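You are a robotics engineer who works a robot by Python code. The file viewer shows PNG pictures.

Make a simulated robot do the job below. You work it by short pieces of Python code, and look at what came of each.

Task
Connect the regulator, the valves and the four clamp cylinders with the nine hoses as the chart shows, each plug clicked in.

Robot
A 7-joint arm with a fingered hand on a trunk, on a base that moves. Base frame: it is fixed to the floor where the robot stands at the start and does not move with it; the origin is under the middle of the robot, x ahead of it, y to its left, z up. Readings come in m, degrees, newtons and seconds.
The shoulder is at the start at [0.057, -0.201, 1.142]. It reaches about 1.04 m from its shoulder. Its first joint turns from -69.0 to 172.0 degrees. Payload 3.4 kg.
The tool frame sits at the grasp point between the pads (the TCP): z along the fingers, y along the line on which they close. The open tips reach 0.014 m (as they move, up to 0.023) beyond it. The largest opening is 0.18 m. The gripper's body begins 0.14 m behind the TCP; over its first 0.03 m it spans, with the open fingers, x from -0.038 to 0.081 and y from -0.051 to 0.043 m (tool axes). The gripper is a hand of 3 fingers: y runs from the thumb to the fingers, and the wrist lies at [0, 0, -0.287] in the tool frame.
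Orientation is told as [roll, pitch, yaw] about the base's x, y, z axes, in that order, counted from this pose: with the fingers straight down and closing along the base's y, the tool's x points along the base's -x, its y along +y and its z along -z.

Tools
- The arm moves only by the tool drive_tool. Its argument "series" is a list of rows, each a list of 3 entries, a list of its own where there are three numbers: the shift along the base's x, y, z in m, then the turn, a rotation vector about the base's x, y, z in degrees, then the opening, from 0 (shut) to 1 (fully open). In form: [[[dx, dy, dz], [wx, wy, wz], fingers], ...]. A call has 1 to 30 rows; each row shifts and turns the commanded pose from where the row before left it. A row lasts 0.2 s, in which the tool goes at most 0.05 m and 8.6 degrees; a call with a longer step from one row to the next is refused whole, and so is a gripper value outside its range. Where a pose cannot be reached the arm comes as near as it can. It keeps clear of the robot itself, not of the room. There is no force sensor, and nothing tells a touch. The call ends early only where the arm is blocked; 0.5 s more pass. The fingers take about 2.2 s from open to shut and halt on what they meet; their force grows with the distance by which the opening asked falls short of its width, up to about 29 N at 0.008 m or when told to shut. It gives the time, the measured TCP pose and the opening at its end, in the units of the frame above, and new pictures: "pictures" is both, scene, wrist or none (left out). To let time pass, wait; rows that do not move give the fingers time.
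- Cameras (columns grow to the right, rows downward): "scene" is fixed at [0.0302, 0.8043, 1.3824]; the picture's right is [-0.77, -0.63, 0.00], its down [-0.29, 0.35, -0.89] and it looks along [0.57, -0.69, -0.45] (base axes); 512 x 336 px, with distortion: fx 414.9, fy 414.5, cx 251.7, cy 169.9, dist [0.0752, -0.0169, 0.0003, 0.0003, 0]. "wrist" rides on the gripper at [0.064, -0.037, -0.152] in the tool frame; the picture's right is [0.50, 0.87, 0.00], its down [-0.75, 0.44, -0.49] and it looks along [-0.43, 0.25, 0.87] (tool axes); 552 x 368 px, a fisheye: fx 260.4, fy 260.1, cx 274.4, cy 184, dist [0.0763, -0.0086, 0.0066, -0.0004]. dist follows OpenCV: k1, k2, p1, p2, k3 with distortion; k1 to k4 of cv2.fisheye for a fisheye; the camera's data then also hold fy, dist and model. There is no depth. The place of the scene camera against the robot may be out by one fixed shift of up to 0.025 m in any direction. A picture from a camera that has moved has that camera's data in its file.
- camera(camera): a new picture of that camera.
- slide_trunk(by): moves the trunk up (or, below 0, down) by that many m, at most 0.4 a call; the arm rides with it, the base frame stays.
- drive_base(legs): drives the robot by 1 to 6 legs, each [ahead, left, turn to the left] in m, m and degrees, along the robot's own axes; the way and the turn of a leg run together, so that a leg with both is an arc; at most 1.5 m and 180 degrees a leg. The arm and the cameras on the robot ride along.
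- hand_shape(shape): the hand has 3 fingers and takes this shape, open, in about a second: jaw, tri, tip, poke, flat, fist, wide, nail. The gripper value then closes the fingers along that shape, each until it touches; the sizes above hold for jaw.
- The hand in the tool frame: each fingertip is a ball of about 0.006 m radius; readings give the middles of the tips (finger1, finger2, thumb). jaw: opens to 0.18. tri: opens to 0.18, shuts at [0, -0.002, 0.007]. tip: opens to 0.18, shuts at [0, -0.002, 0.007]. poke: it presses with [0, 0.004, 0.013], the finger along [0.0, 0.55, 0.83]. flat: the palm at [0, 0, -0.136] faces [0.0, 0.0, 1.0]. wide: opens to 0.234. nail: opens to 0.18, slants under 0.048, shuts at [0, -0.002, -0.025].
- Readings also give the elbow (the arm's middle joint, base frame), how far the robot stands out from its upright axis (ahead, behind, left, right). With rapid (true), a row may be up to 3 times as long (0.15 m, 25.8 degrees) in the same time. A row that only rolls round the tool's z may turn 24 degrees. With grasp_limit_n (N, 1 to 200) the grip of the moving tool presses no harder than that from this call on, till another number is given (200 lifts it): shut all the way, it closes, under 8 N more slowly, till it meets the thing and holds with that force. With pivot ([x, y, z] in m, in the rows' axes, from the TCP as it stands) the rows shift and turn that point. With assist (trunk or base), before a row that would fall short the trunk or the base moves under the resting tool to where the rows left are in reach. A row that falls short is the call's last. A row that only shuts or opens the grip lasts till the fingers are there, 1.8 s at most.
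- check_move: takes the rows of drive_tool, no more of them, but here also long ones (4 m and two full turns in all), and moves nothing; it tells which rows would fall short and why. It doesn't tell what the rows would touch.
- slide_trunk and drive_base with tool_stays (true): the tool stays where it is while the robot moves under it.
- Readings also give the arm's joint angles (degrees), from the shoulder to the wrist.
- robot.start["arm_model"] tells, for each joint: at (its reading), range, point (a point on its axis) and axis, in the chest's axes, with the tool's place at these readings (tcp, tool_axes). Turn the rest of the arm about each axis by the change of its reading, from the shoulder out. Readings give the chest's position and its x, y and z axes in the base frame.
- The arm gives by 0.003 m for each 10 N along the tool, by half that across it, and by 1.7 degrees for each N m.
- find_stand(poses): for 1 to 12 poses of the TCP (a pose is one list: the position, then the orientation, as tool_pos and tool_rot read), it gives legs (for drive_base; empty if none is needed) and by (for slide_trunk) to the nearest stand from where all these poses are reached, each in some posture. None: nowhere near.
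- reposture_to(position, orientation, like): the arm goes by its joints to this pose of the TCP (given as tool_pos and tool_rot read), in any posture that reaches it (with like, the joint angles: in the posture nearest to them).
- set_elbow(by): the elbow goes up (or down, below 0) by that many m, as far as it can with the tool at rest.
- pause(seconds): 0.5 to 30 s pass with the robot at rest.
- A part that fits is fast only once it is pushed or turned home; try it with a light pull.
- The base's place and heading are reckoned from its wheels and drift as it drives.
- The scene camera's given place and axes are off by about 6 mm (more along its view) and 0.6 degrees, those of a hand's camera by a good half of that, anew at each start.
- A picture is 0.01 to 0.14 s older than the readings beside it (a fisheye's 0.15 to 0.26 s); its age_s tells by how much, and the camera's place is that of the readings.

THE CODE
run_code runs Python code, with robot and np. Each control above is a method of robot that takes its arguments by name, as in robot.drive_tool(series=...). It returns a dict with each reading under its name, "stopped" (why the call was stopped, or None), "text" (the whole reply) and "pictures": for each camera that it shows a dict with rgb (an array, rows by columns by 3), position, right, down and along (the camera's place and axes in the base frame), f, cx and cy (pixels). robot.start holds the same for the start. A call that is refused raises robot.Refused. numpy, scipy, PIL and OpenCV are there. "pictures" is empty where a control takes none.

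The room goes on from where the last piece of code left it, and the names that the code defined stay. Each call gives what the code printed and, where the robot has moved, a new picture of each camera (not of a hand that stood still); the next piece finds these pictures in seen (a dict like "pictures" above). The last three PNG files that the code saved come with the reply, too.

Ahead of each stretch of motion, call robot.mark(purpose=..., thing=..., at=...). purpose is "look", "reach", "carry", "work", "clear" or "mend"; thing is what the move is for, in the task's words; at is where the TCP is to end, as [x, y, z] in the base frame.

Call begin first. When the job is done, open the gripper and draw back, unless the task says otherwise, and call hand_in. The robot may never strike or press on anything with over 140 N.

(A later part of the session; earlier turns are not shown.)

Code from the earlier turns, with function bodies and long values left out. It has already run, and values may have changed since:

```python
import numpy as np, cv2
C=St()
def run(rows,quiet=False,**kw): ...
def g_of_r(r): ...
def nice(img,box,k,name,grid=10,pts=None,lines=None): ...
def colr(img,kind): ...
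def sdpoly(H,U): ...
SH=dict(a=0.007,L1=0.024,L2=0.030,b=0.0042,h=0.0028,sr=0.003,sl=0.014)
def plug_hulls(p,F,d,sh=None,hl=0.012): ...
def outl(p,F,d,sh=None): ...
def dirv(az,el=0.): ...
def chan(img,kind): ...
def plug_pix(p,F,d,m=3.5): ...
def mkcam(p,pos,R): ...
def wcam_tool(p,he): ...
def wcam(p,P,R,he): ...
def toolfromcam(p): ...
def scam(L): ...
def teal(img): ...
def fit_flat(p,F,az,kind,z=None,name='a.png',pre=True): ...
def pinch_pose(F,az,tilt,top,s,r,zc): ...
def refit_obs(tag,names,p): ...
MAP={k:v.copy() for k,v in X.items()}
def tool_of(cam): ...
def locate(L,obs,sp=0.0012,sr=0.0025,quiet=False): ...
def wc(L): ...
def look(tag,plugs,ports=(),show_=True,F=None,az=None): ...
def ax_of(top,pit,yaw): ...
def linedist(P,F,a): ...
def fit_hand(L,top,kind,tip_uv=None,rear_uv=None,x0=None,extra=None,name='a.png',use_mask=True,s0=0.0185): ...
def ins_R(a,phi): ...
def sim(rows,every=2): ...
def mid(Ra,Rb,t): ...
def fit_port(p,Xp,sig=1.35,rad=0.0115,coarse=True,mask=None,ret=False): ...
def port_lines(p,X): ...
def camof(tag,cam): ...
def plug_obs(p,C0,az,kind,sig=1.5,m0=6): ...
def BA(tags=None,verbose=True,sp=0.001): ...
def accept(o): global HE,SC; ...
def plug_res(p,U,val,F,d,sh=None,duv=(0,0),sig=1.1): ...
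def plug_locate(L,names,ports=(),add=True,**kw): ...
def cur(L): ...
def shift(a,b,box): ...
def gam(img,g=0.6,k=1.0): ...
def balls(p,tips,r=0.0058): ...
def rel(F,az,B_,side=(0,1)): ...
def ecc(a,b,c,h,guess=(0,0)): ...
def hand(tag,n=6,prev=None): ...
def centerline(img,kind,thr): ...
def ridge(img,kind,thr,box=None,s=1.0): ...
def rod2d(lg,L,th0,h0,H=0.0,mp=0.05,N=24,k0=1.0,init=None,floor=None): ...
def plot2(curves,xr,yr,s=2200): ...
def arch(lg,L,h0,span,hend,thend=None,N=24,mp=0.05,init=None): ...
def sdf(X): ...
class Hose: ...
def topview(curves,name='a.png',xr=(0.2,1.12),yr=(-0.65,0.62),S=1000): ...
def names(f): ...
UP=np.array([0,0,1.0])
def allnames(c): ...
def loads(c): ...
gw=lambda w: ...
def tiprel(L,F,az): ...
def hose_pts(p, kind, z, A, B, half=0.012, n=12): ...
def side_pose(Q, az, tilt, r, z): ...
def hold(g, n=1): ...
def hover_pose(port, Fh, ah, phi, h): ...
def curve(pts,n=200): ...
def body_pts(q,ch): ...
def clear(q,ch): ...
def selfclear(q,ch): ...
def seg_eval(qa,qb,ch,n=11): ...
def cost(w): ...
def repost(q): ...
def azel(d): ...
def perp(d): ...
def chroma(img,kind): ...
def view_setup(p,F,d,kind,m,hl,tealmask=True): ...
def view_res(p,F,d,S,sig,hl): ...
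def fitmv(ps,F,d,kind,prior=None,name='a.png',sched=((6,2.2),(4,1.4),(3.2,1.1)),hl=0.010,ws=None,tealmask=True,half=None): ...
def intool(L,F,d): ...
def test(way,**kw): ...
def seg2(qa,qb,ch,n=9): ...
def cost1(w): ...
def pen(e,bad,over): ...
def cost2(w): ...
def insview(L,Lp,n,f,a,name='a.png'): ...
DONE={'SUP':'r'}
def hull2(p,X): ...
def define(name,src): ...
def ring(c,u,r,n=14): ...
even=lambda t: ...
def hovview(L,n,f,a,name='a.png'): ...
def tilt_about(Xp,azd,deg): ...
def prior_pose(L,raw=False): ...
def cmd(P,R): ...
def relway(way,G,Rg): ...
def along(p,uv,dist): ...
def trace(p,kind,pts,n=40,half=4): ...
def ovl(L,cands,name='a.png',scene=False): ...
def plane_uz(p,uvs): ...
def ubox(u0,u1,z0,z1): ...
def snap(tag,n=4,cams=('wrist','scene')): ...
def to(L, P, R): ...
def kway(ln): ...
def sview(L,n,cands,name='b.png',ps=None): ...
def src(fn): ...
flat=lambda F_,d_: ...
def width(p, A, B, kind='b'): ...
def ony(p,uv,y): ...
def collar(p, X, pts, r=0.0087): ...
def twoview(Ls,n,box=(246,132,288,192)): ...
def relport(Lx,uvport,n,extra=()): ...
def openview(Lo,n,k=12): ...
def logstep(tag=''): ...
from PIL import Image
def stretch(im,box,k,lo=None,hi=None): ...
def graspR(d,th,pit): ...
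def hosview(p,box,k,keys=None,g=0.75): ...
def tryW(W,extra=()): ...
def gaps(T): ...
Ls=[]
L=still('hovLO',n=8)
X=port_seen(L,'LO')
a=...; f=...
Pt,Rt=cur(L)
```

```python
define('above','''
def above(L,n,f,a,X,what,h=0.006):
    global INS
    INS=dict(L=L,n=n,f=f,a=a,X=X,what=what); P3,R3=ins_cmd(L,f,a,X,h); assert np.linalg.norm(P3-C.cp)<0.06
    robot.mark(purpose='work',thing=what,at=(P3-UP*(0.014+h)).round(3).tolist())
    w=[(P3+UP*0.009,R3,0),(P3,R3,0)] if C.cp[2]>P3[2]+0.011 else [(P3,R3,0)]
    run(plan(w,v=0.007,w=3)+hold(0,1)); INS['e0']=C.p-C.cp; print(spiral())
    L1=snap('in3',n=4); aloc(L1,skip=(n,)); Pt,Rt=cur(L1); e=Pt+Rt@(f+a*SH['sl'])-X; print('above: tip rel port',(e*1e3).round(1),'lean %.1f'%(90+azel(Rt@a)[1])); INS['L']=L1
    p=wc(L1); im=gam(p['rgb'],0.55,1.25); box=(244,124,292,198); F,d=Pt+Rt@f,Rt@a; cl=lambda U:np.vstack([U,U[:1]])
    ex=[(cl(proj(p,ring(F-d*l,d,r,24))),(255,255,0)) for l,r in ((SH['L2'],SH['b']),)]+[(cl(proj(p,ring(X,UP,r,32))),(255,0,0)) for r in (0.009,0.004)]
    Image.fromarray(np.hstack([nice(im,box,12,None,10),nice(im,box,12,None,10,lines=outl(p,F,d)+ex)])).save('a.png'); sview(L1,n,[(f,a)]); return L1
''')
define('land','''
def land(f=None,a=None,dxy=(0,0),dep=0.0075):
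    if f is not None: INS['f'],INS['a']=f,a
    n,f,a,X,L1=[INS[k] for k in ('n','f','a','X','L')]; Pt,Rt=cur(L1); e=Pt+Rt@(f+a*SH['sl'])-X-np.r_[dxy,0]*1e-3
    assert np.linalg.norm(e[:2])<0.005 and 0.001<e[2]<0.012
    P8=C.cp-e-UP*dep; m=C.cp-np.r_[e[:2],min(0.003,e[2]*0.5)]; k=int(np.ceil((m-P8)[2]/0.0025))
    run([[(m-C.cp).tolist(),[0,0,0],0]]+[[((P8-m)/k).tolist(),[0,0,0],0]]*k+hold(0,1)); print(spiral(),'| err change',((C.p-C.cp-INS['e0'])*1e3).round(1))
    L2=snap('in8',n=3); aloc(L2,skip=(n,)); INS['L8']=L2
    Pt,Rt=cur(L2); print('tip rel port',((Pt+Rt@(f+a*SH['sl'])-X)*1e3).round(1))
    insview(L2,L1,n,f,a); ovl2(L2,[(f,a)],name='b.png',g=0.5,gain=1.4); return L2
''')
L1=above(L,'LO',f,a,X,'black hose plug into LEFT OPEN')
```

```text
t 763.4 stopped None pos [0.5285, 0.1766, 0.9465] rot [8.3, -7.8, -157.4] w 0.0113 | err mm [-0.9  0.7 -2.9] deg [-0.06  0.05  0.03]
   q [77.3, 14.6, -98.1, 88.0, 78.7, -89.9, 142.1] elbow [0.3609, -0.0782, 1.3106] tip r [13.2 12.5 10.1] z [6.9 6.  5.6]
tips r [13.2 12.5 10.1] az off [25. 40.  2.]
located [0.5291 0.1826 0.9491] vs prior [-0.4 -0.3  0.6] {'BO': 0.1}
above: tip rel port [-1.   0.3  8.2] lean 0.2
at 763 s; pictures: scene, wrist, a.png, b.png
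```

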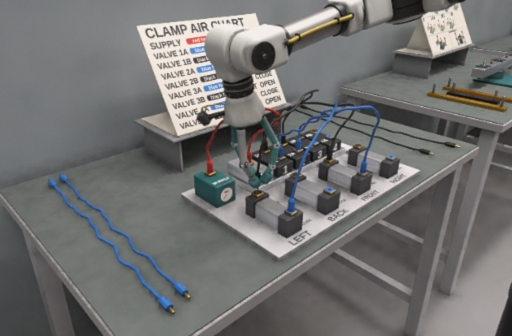

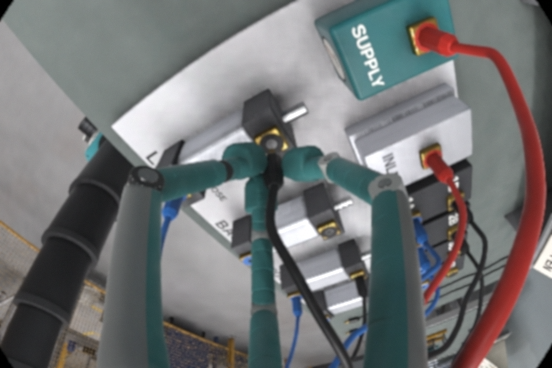

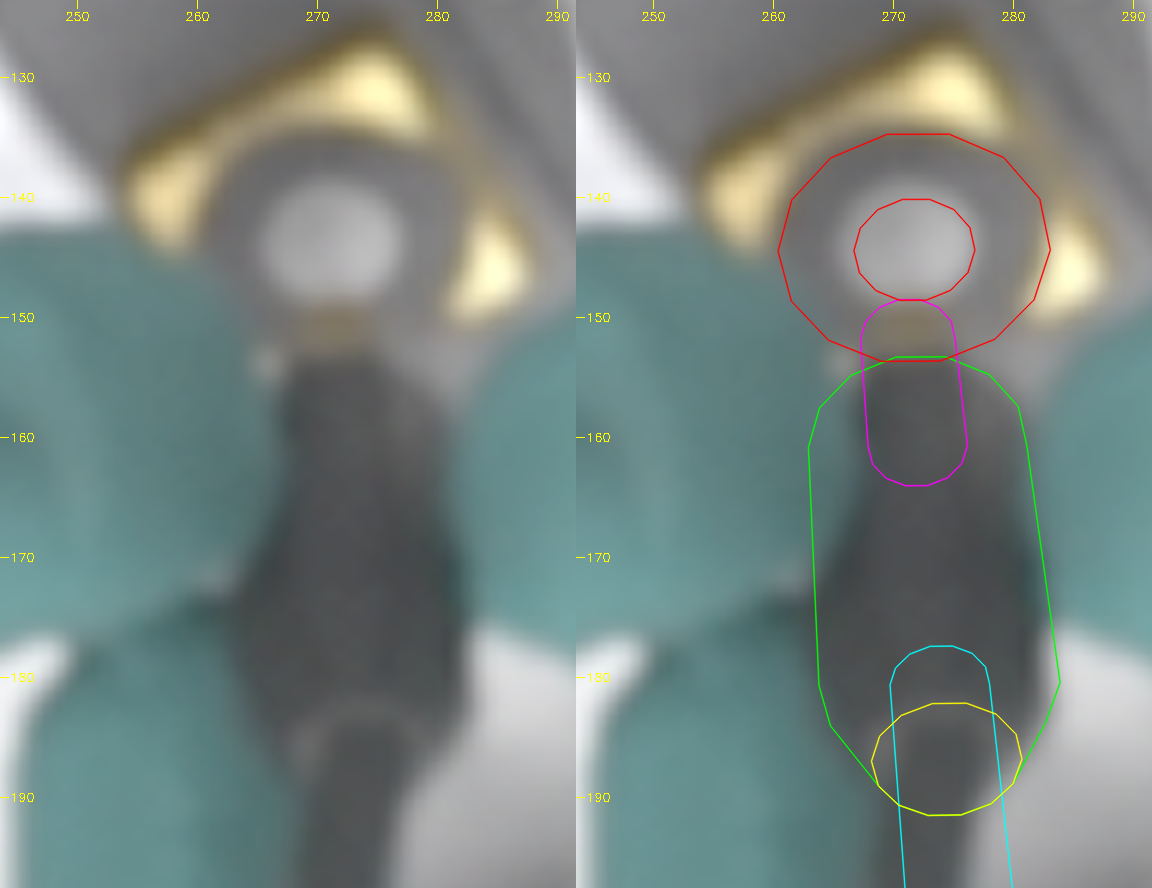

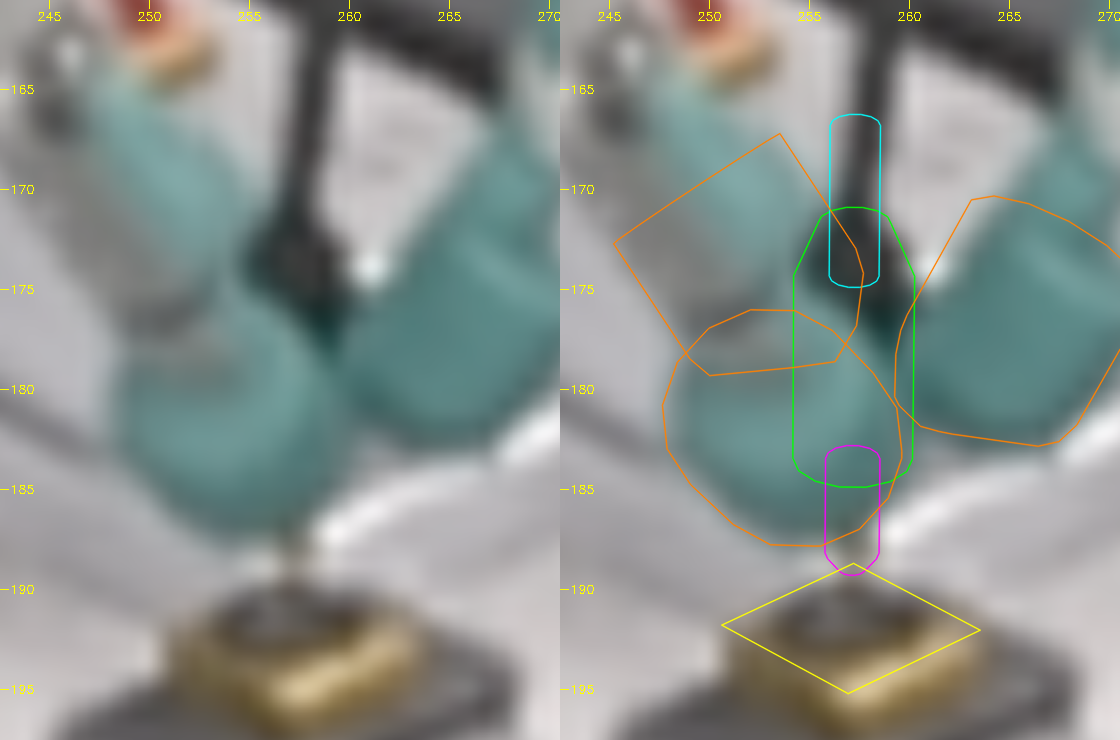

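```python
L2=land(dxy=(0.1,0.8),dep=0.0075)
```

```text
t 765.2 stopped None pos [0.5271, 0.177, 0.9351] rot [8.4, -7.7, -157.4] w 0.0117 | err mm [-3.3  0.6  1.3] deg [-0.11 -0.08  0.04]
   q [76.2, 14.1, -98.6, 86.7, 77.6, -89.0, 141.6] elbow [0.362, -0.0745, 1.3018] tip r [12.2 12.6 10.1] z [6.7 5.7 5.6]
tips r [12.2 12.6 10.1] az off [29. 35.  2.] | err change [-2.5 -0.1  4.3]
located [0.53   0.1825 0.9359] vs prior [-0.2 -0.4  0.6] {'BO': 0.1}
tip rel port [ 0.1  0.2 -5. ]
at 765 s; pictures: scene, wrist, a.png, b.png
```

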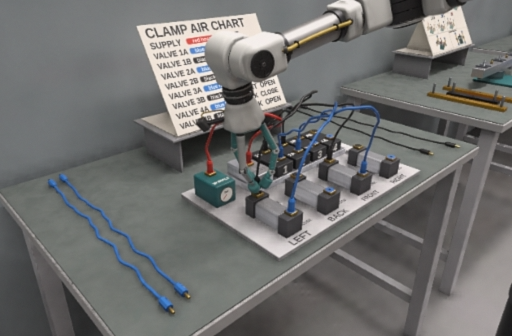

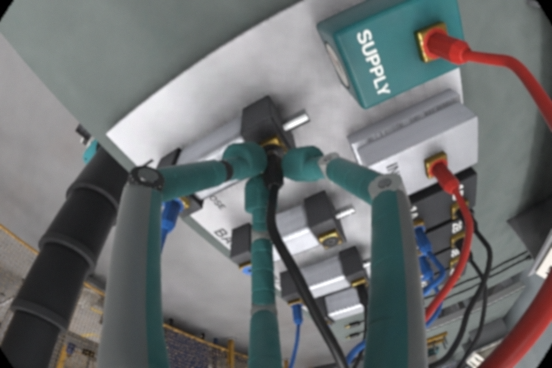

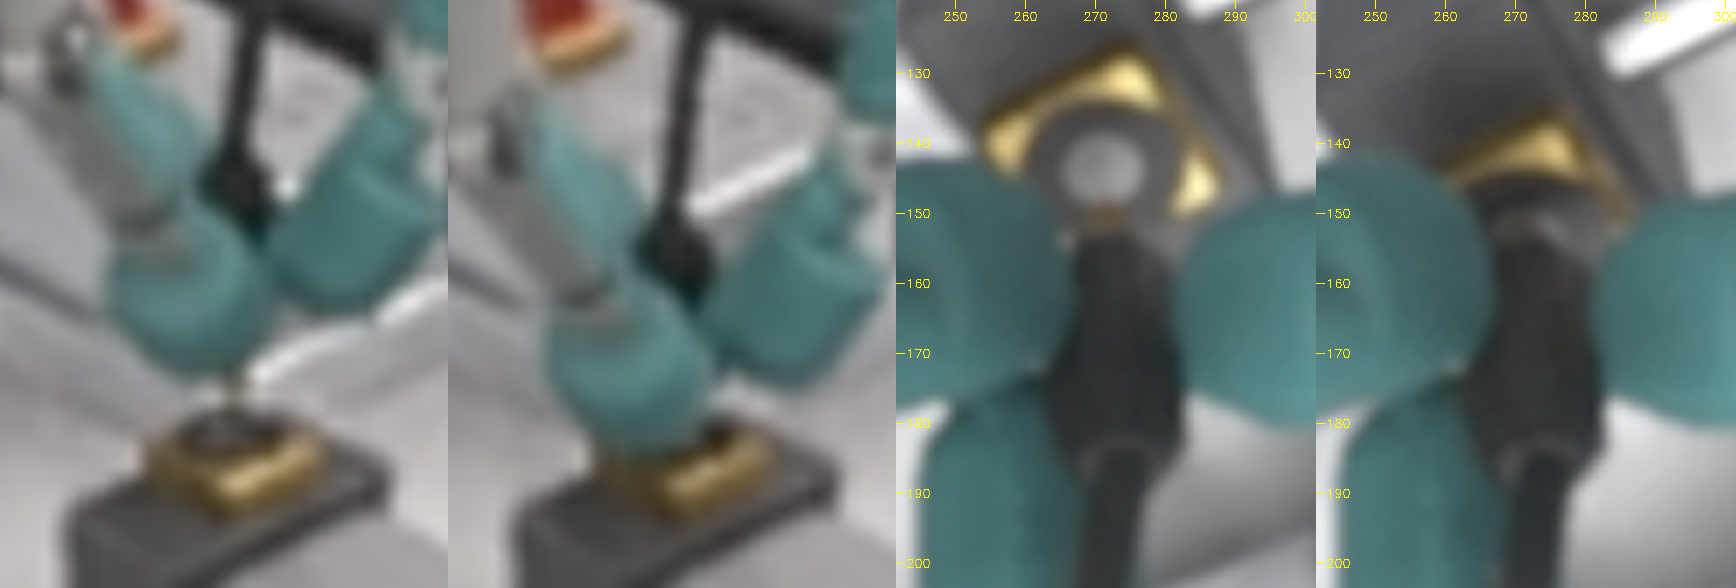

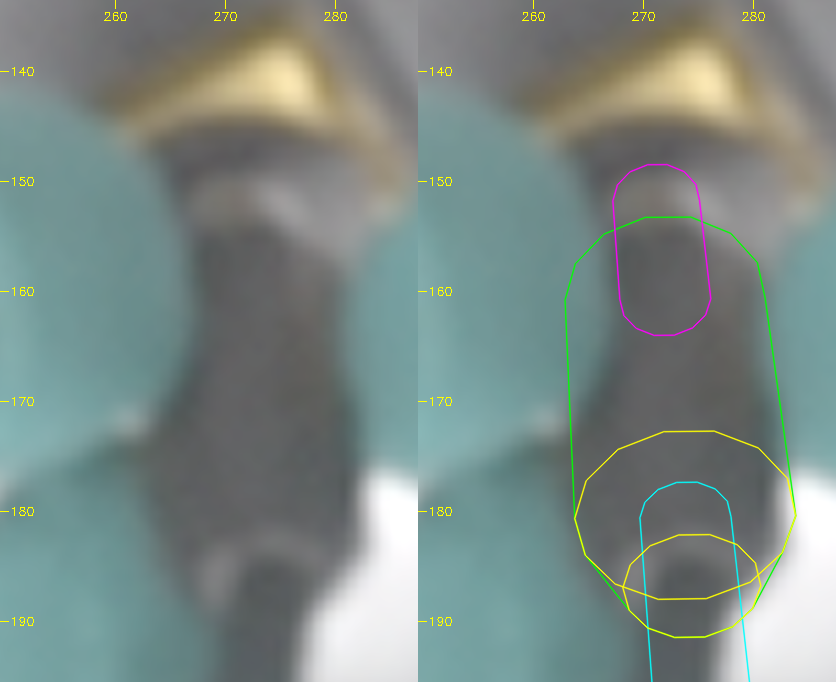

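```python
run([[[0,0,-0.002],[0,0,0],0]]+hold(0,1)); print(spiral())
run(hold(0,4),grasp_limit_n=1); print(spiral(),gaps(C.tips))
L3=snap('loose',n=3); aloc(L3,skip=('LO',)); insview(L3,L2,'LO',f,a)
```

```text
t 765.9 stopped None pos [0.5285, 0.1785, 0.9342] rot [8.4, -7.7, -157.4] w 0.0119 | err mm [-1.9  2.1  2.4] deg [-0.11 -0.08  0.04]
   q [76.1, 13.9, -98.6, 86.5, 77.5, -89.0, 141.6] elbow [0.3625, -0.0743, 1.3047] tip r [12.7 12.6 10.1] z [5.3 5.7 5.6]
tips r [12.7 12.6 10.1] az off [33. 35.  2.]
t 767.0 stopped None pos [0.528, 0.1774, 0.9306] rot [8.4, -7.7, -157.4] w 0.0129 | err mm [-2.4  1.  -1.2] deg [-0.11 -0.08  0.04]
   q [75.9, 14.0, -98.7, 86.4, 77.4, -88.8, 141.6] elbow [0.3587, -0.0753, 1.3017] tip r [13.8 12.2 10.6] z [7.4 7.6 5.7]
tips r [13.8 12.2 10.6] az off [18. 20.  1.] c [0.3 1.7] rad 12.3 gaps12,2t,t1 [134.  91. 135.]
located [0.5301 0.1829 0.9327] vs prior [-0.  -0.5  0.7] {'BO': 0.1}
at 767 s; pictures: scene, wrist, a.png
```

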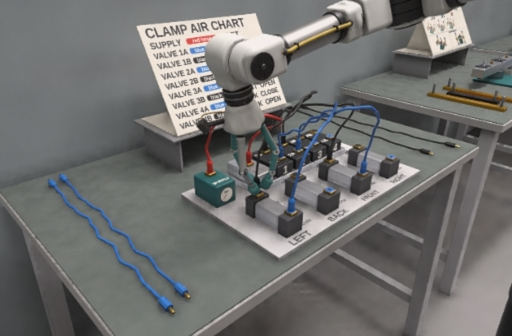

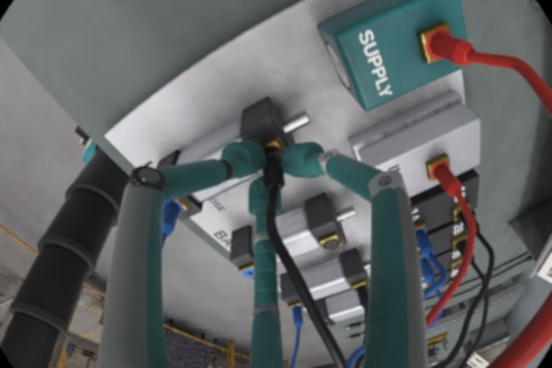

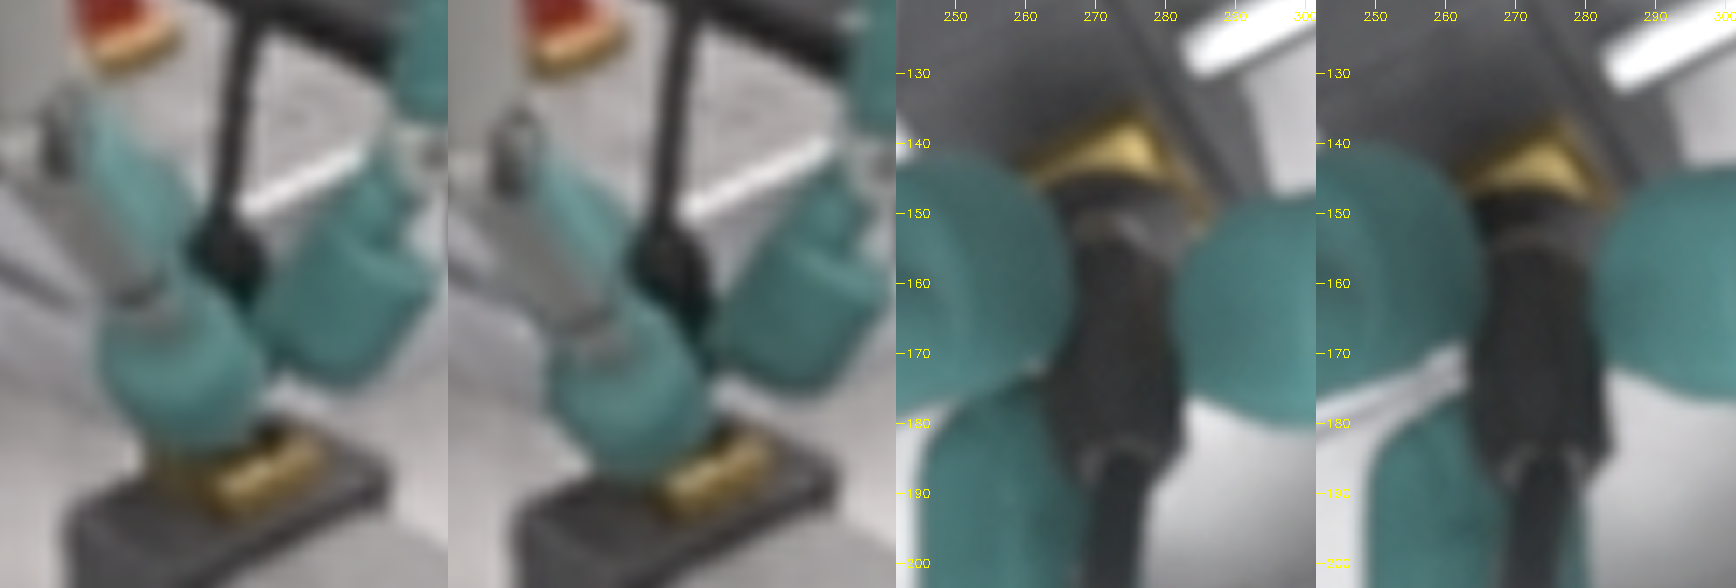

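```python
robot.mark(purpose='mend',thing='black hose plug in LEFT OPEN',at=(C.cp+UP*0.004).round(3).tolist())
go=g_of_r(0.0148); dv=np.array([0,0,0.0045])+dirv(292)*0.001
run(hold(go,2)+[[(dv/2).tolist(),[0,0,0],go]]*2+hold(go,1),grasp_limit_n=3); print(spiral())
L4=snap('loose2',n=2,cams=('wrist',))
run(hold(gw(0.011),3),grasp_limit_n=3); print(spiral(),gaps(C.tips))
L5=snap('regrip',n=4); aloc(L5,skip=('LO',))
Image.fromarray(np.hstack([nice(gam(wc(x)['rgb'],0.55,1.3),(248,130,294,200),11,None,10) for x in (L3,L4,L5)])).save('a.png')
```

```text
t 768.6 stopped None pos [0.5283, 0.1757, 0.9342] rot [8.3, -7.7, -157.4] w 0.0174 | err mm [-2.5  0.2 -2.1] deg [-0.02 -0.04  0.03]
   q [76.1, 14.4, -98.5, 87.0, 77.6, -89.1, 141.7] elbow [0.359, -0.0782, 1.3019] tip r [15.9 14.9 13. ] z [7.9 6.4 6.5]
tips r [15.9 14.9 13. ] az off [14. 18.  3.]
t 769.7 stopped None pos [0.5282, 0.1765, 0.934] rot [8.3, -7.8, -157.4] w 0.0131 | err mm [-2.6  1.  -2.3] deg [-0.06  0.05  0.03]
   q [76.1, 14.3, -98.5, 87.0, 77.6, -89.1, 141.7] elbow [0.3604, -0.074, 1.3041] tip r [10.8 13.5 13.4] z [7.2 6.9 7.4]
tips r [10.8 13.5 13.4] az off [4. 9. 0.] c [-1.5 -0.9] rad 12.6 gaps12,2t,t1 [118. 125. 117.]
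located [0.5297 0.1814 0.936 ] vs prior [ 0.1 -0.9  0.3] {'BC': 0.3, 'BO': 0.2}
at 770 s; pictures: scene, wrist, a.png
```

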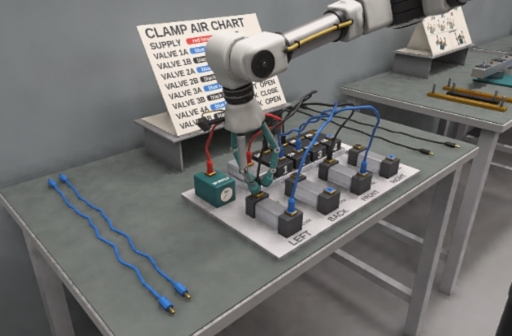

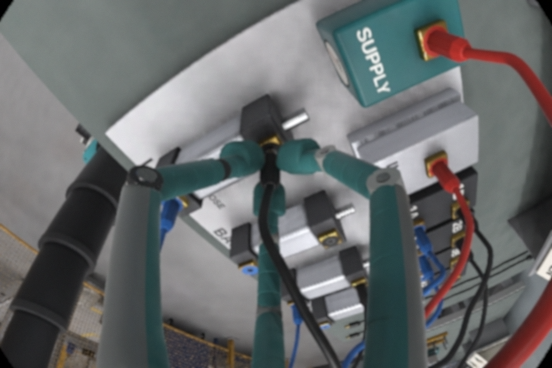

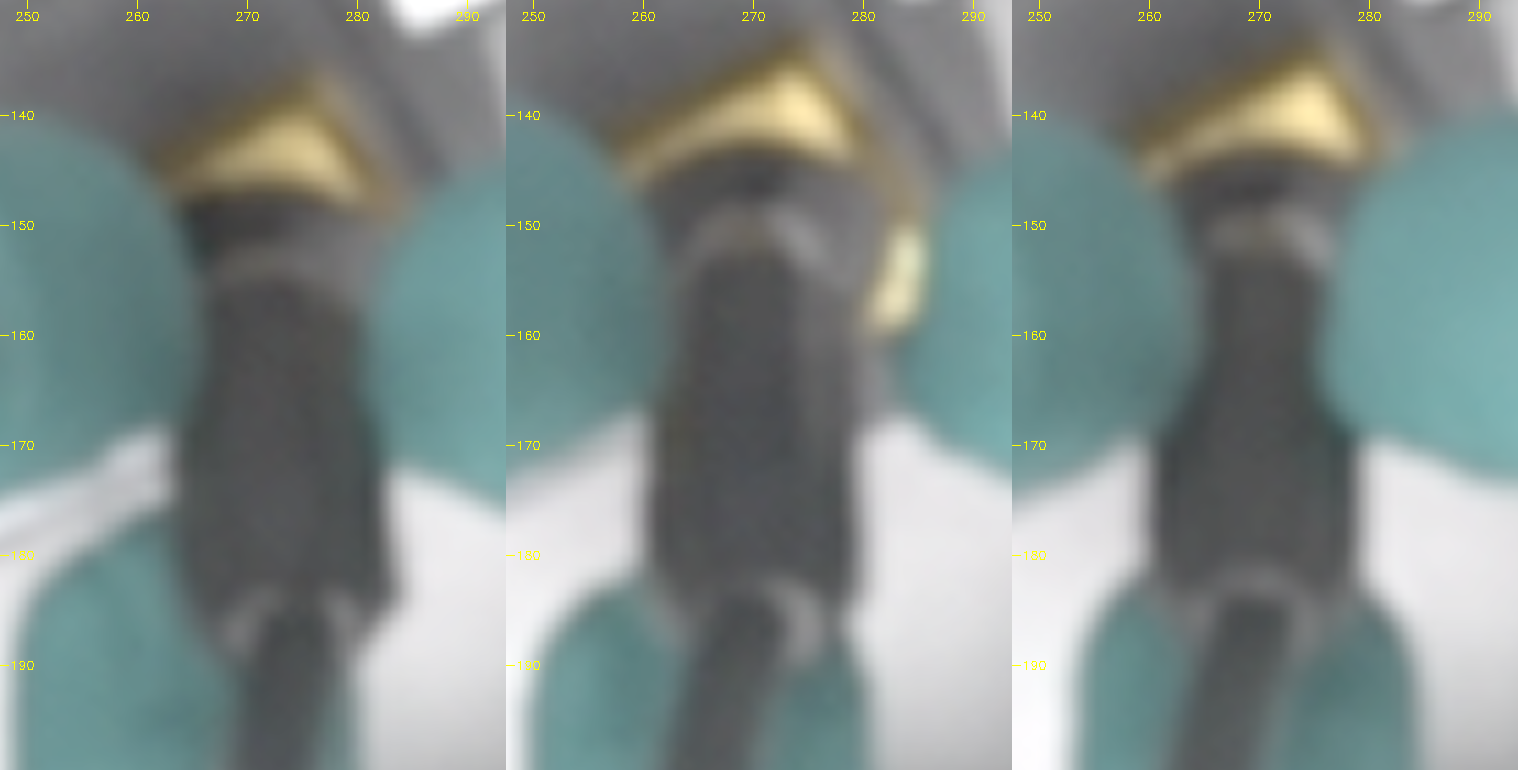

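```python
L=L5
f,a=edgefit(L,edges=[(260,174),(260.3,182),(279.3,174),(279.3,183),(268,152.6),(272,152.8),(263.5,188.5),(276,189)],end=(269.3,187),x0=(13,7,7),sy=12.)
Pt,Rt=cur(L); print('tip rel port',((Pt+Rt@(f+a*SH['sl'])-X)*1e3).round(1),np.round(azel(Rt@a),1))
ovl2(L,[(f,a)],k=12,g=0.55,gain=1.2,box=(250,126,290,200)); sview(L,'LO',[(f,a)])
```

```text
s 11.1 pitch 7.6 yaw 10.0 off [0.3 0.7] f [ 0.9 -1.7 18. ] res [ 0.5  1.1  0.2  0.  -0.6 -0.5 -0.5  0.1  0.7 -0.1  0.1  0.2  0.7  0.9  0.3]
tip rel port [-0.8  1.2 -4.6] [  2.5 -87.7]
at 770 s; pictures: a.png, b.png
```

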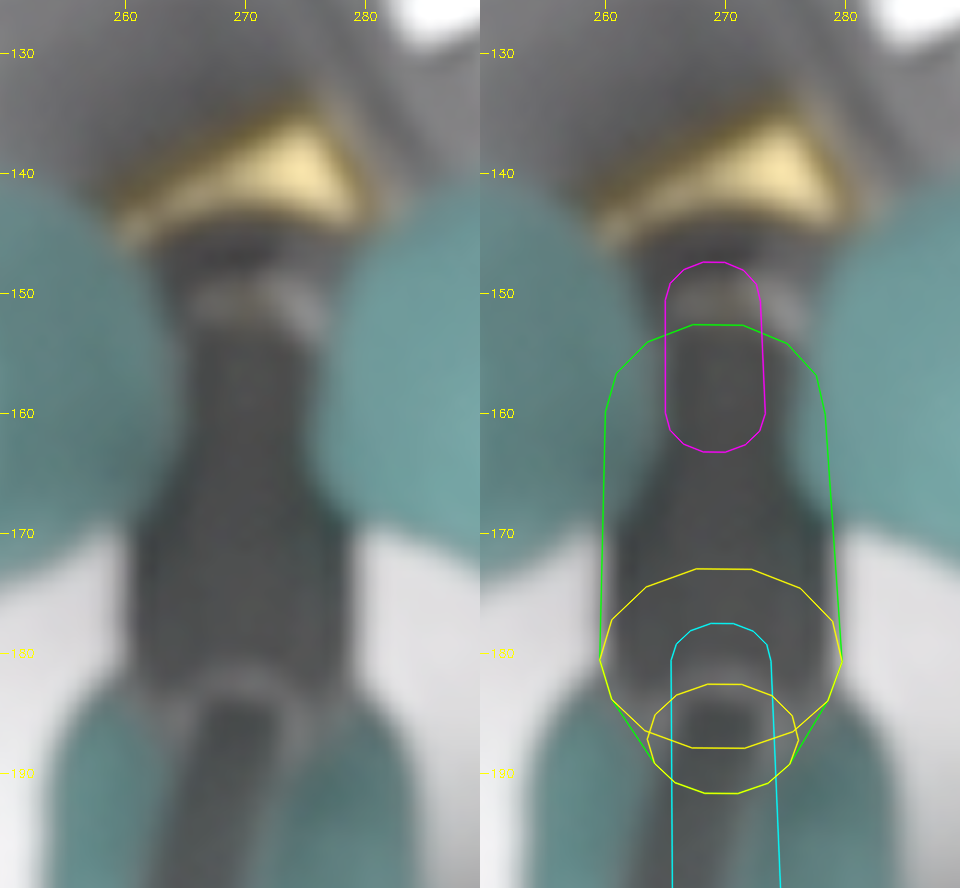

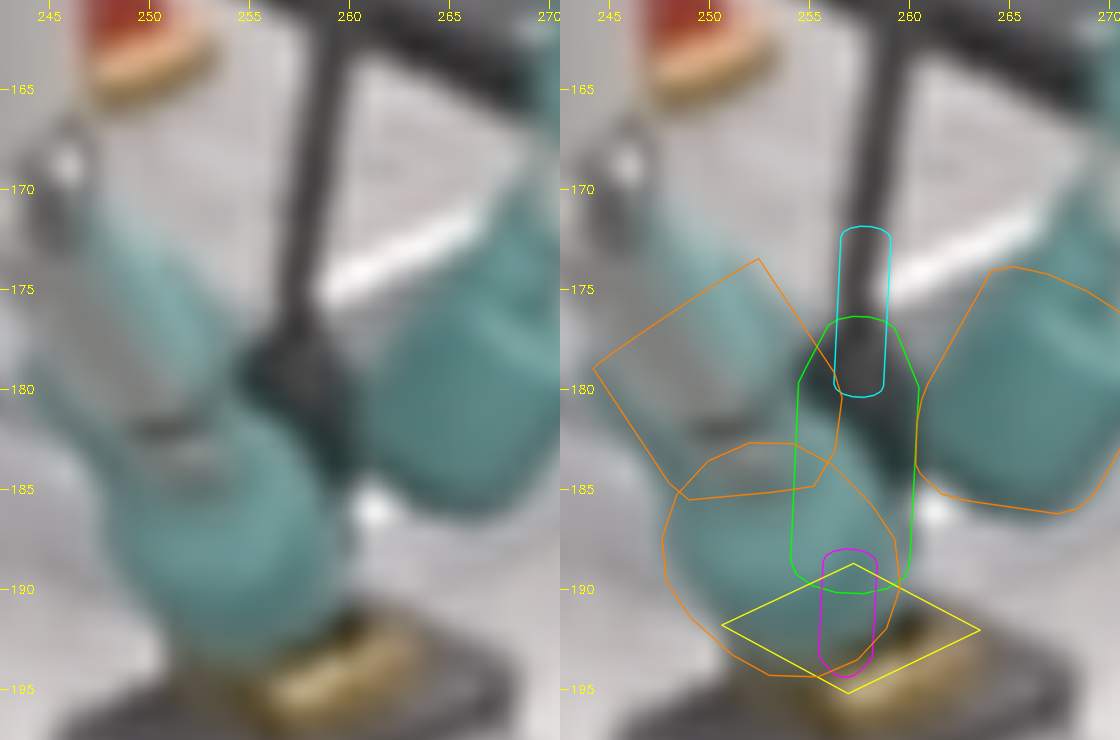

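```python
define('press4','''
def press4(extra=0.0095,pull=0.003,lim=15,low=7,pre=2):
    n,f,a,X,L=[INS[k] for k in ('n','f','a','X','L')]
    P=np.r_[C.cp[:2],ins_cmd(L,f,a,X,-0.014-extra)[0][2]]; assert 0<C.cp[2]-P[2]<0.024
    run(hold(0,pre)+plan([(P,C.cR,0)],v=0.005)+hold(0,1),grasp_limit_n=lim); e=C.p-C.cp-INS['e0']; z0=C.p[2]; s1=spiral(); L3=snap('inP',n=1,cams=('wrist',)); INS['LP']=L3
    up=max(e[2],0)+pull; rows=plan([(C.cp+UP*up,C.cR,0)],v=0.006)
    run(rows+hold(0,1),grasp_limit_n=low); e2=C.p-C.cp-INS['e0']; INS['back']=min(e2[2],0)
    L4=snap('inL',n=2); INS['LL']=L4; aloc(L3,skip=(n,),quiet=True); aloc(L4,skip=(n,),quiet=True)
    tp=lambda Lx:(lambda Pt,Rt:((Pt+Rt@(f+a*SH['sl'])-X)*1e3).round(1))(*cur(Lx))
    print(s1,'| pressed by',(e*1e3).round(1),'tip',tp(L3)); print(spiral(),'| pulled by',(e2*1e3).round(1),'hand rose %.1f of %.1f'%((C.p[2]-z0)*1e3,up*1e3),'tip',tp(L4))
    Image.fromarray(np.hstack([nice(gam(wc(x)['rgb'],0.55,1.3),(248,130,294,200),11,None,10) for x in (INS.get('L8',L),L3,L4)])).save('a.png'); seatview([L3,L4],n,X,name='b.png')
''')
INS.update(L=L,f=f,a=a,e0=C.p-C.cp,L8=L)
robot.mark(purpose='work',thing='black hose plug into LEFT OPEN',at=(C.cp-UP*0.009).round(3).tolist())
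press4(extra=0.009,pull=0.0028)
```

```text
t 771.5 stopped None pos [0.5293, 0.1768, 0.9244] rot [8.7, -7.6, -157.5] w 0.0135 | err mm [-1.5  1.3  6.5] deg [-0.34 -0.28 -0.02]
   q [75.9, 13.5, -99.9, 85.2, 77.5, -87.6, 141.2] elbow [0.3619, -0.0681, 1.3006] tip r [ 9.9 13.5  8.6] z [6.4 6.9 5.5]
t 773.3 stopped None pos [0.529, 0.1766, 0.9275] rot [8.5, -7.8, -157.4] w 0.0106 | err mm [-1.8  1.1 -2. ] deg [-0.24 -0.02  0.06]
   q [76.2, 14.1, -99.5, 86.5, 77.7, -88.1, 141.8] elbow [0.3614, -0.074, 1.3016] tip r [10.8 12.5 11. ] z [6.7 8.1 6.8]
tips r [ 9.9 13.5  8.6] az off [17.  9. -4.] | pressed by [1.1 0.3 8.9] tip [  1.1   2.2 -15.3]
tips r [10.8 12.5 11. ] az off [4. 4. 0.] | pulled by [0.8 0.1 0.3] hand rose 3.1 of 11.7 tip [  0.6   2.4 -12.5]
at 773 s; pictures: scene, wrist, a.png, b.png
```

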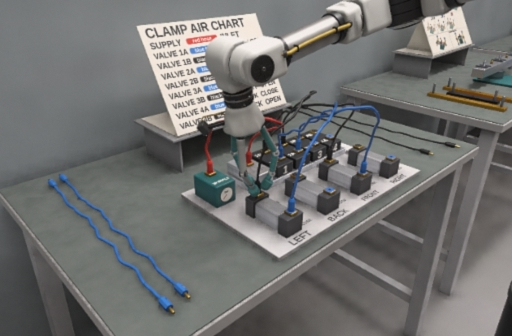

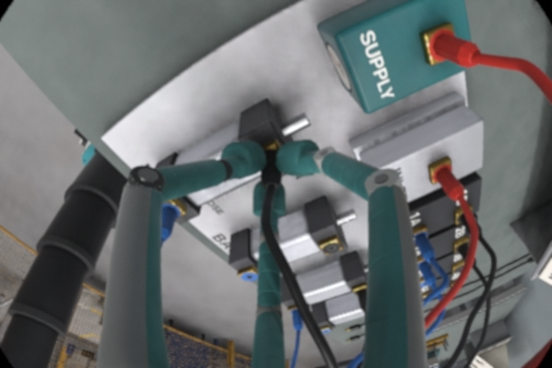

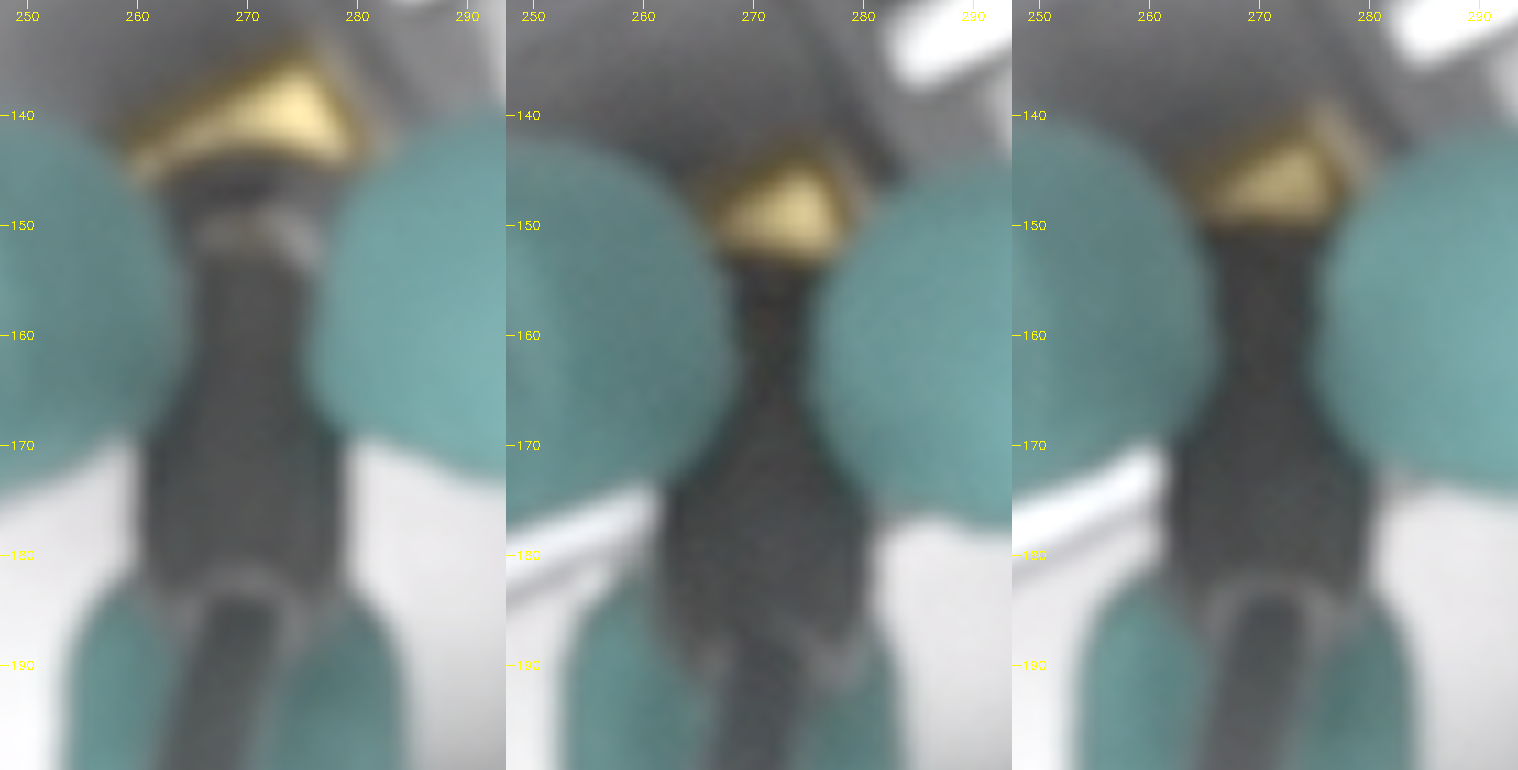

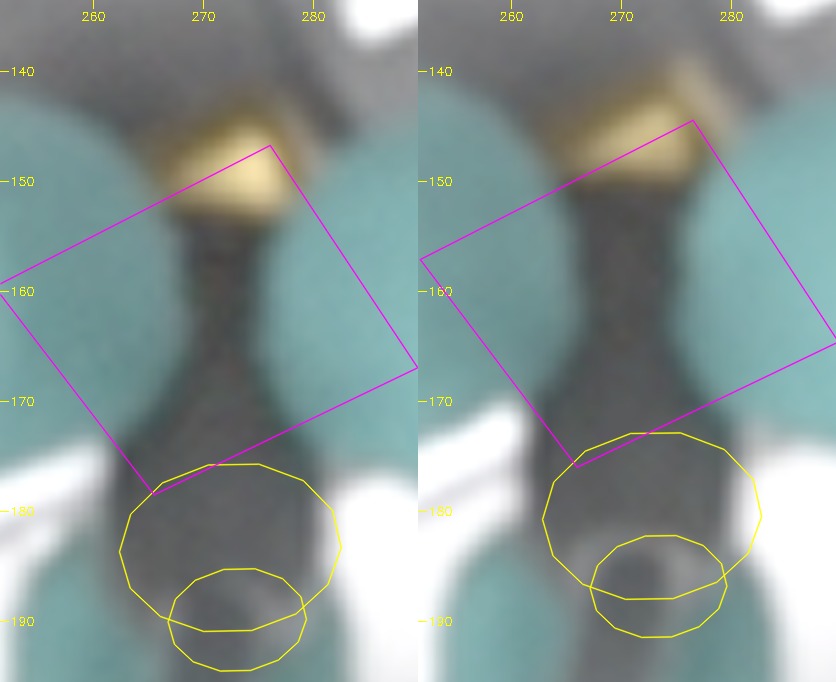

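```python
pullmore(2.6)
Lx=INS['LL']; aloc(Lx,skip=('LO',)); seatview([INS['LP'],Lx],'LO',X,name='b.png')
```

```text
t 773.9 stopped None pos [0.5295, 0.1774, 0.9304] rot [8.5, -7.8, -157.4] w 0.0106 | err mm [-1.3  1.9 -1.8] deg [-0.24 -0.02  0.06]
   q [76.4, 14.1, -99.3, 86.8, 77.8, -88.3, 141.8] elbow [0.3583, -0.0754, 1.3049] tip r [10.3 12.  11. ] z [7.  8.2 6.8]
tips r [10.3 12.  11. ] az off [-3.  1.  0.] | pulled by [1.3 0.9 0.6] hand rose 2.9 of 2.6
located [0.5312 0.1826 0.9306] vs prior [-0.2 -0.6 -0.6] {'BC': 0.5, 'BO': 0.4}
at 774 s; pictures: scene, wrist, a.png, b.png
```

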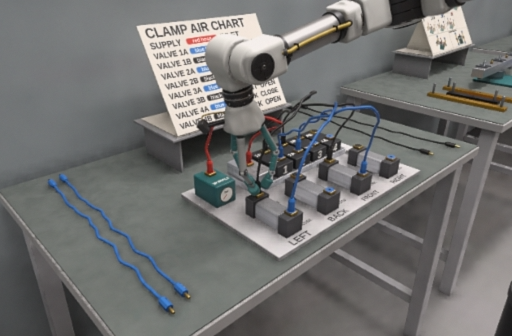

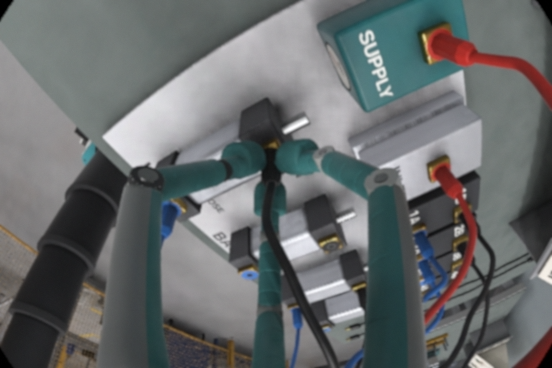

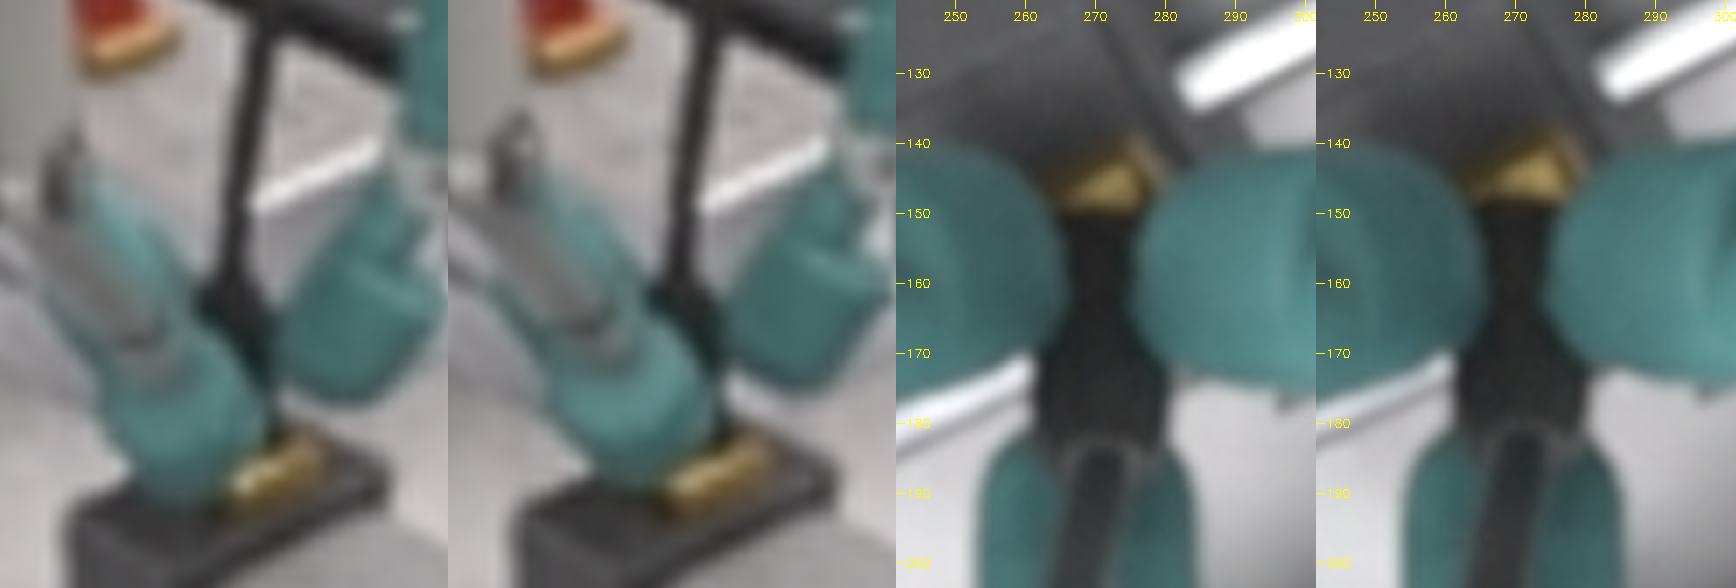

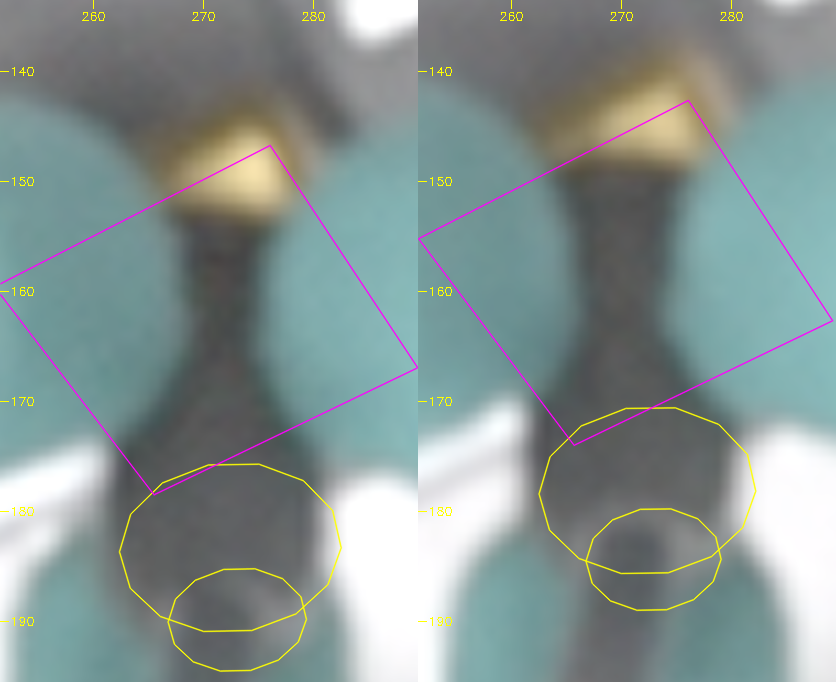

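```python
letgo('k')
L=still('oLO',n=3); aloc(L); pw=wc(L); ps=scam(L); print(C.g,DONE.keys(),cur(L)[0])
Image.fromarray(cv2.resize(np.clip(pw['rgb'],0,255).astype(np.uint8),None,fx=3,fy=3,interpolation=cv2.INTER_CUBIC)).save('w.png')
Image.fromarray(nice(gam(ps['rgb'],0.8,1.1),(180,60,400,230),7,None,20)).save('s.png')
```

```text
t 776.2 stopped None pos [0.5296, 0.1772, 0.9292] rot [8.5, -7.8, -157.4] w 0.0325 | err mm [-1.2  1.7 -3. ] deg [-0.24 -0.02  0.06]
   q [76.3, 14.0, -99.3, 86.3, 77.9, -88.3, 141.5] elbow [0.3613, -0.0734, 1.2991] tip r [22.  22.6 22. ] z [7.1 6.4 7.5]
located [0.5315 0.1817 0.9317] vs prior [-0.3 -1.5  0.8] {'BC': 0.5, 'BO': 0.3}
0.17777777777777778 dict_keys(['SUP', 'INL', '1A', 'FC', '1B', 'FO', '2A', 'LC', '2B', 'LO']) [0.53145298 0.18166179 0.93174333]
at 776 s; pictures: scene, wrist, w.png, s.png
```

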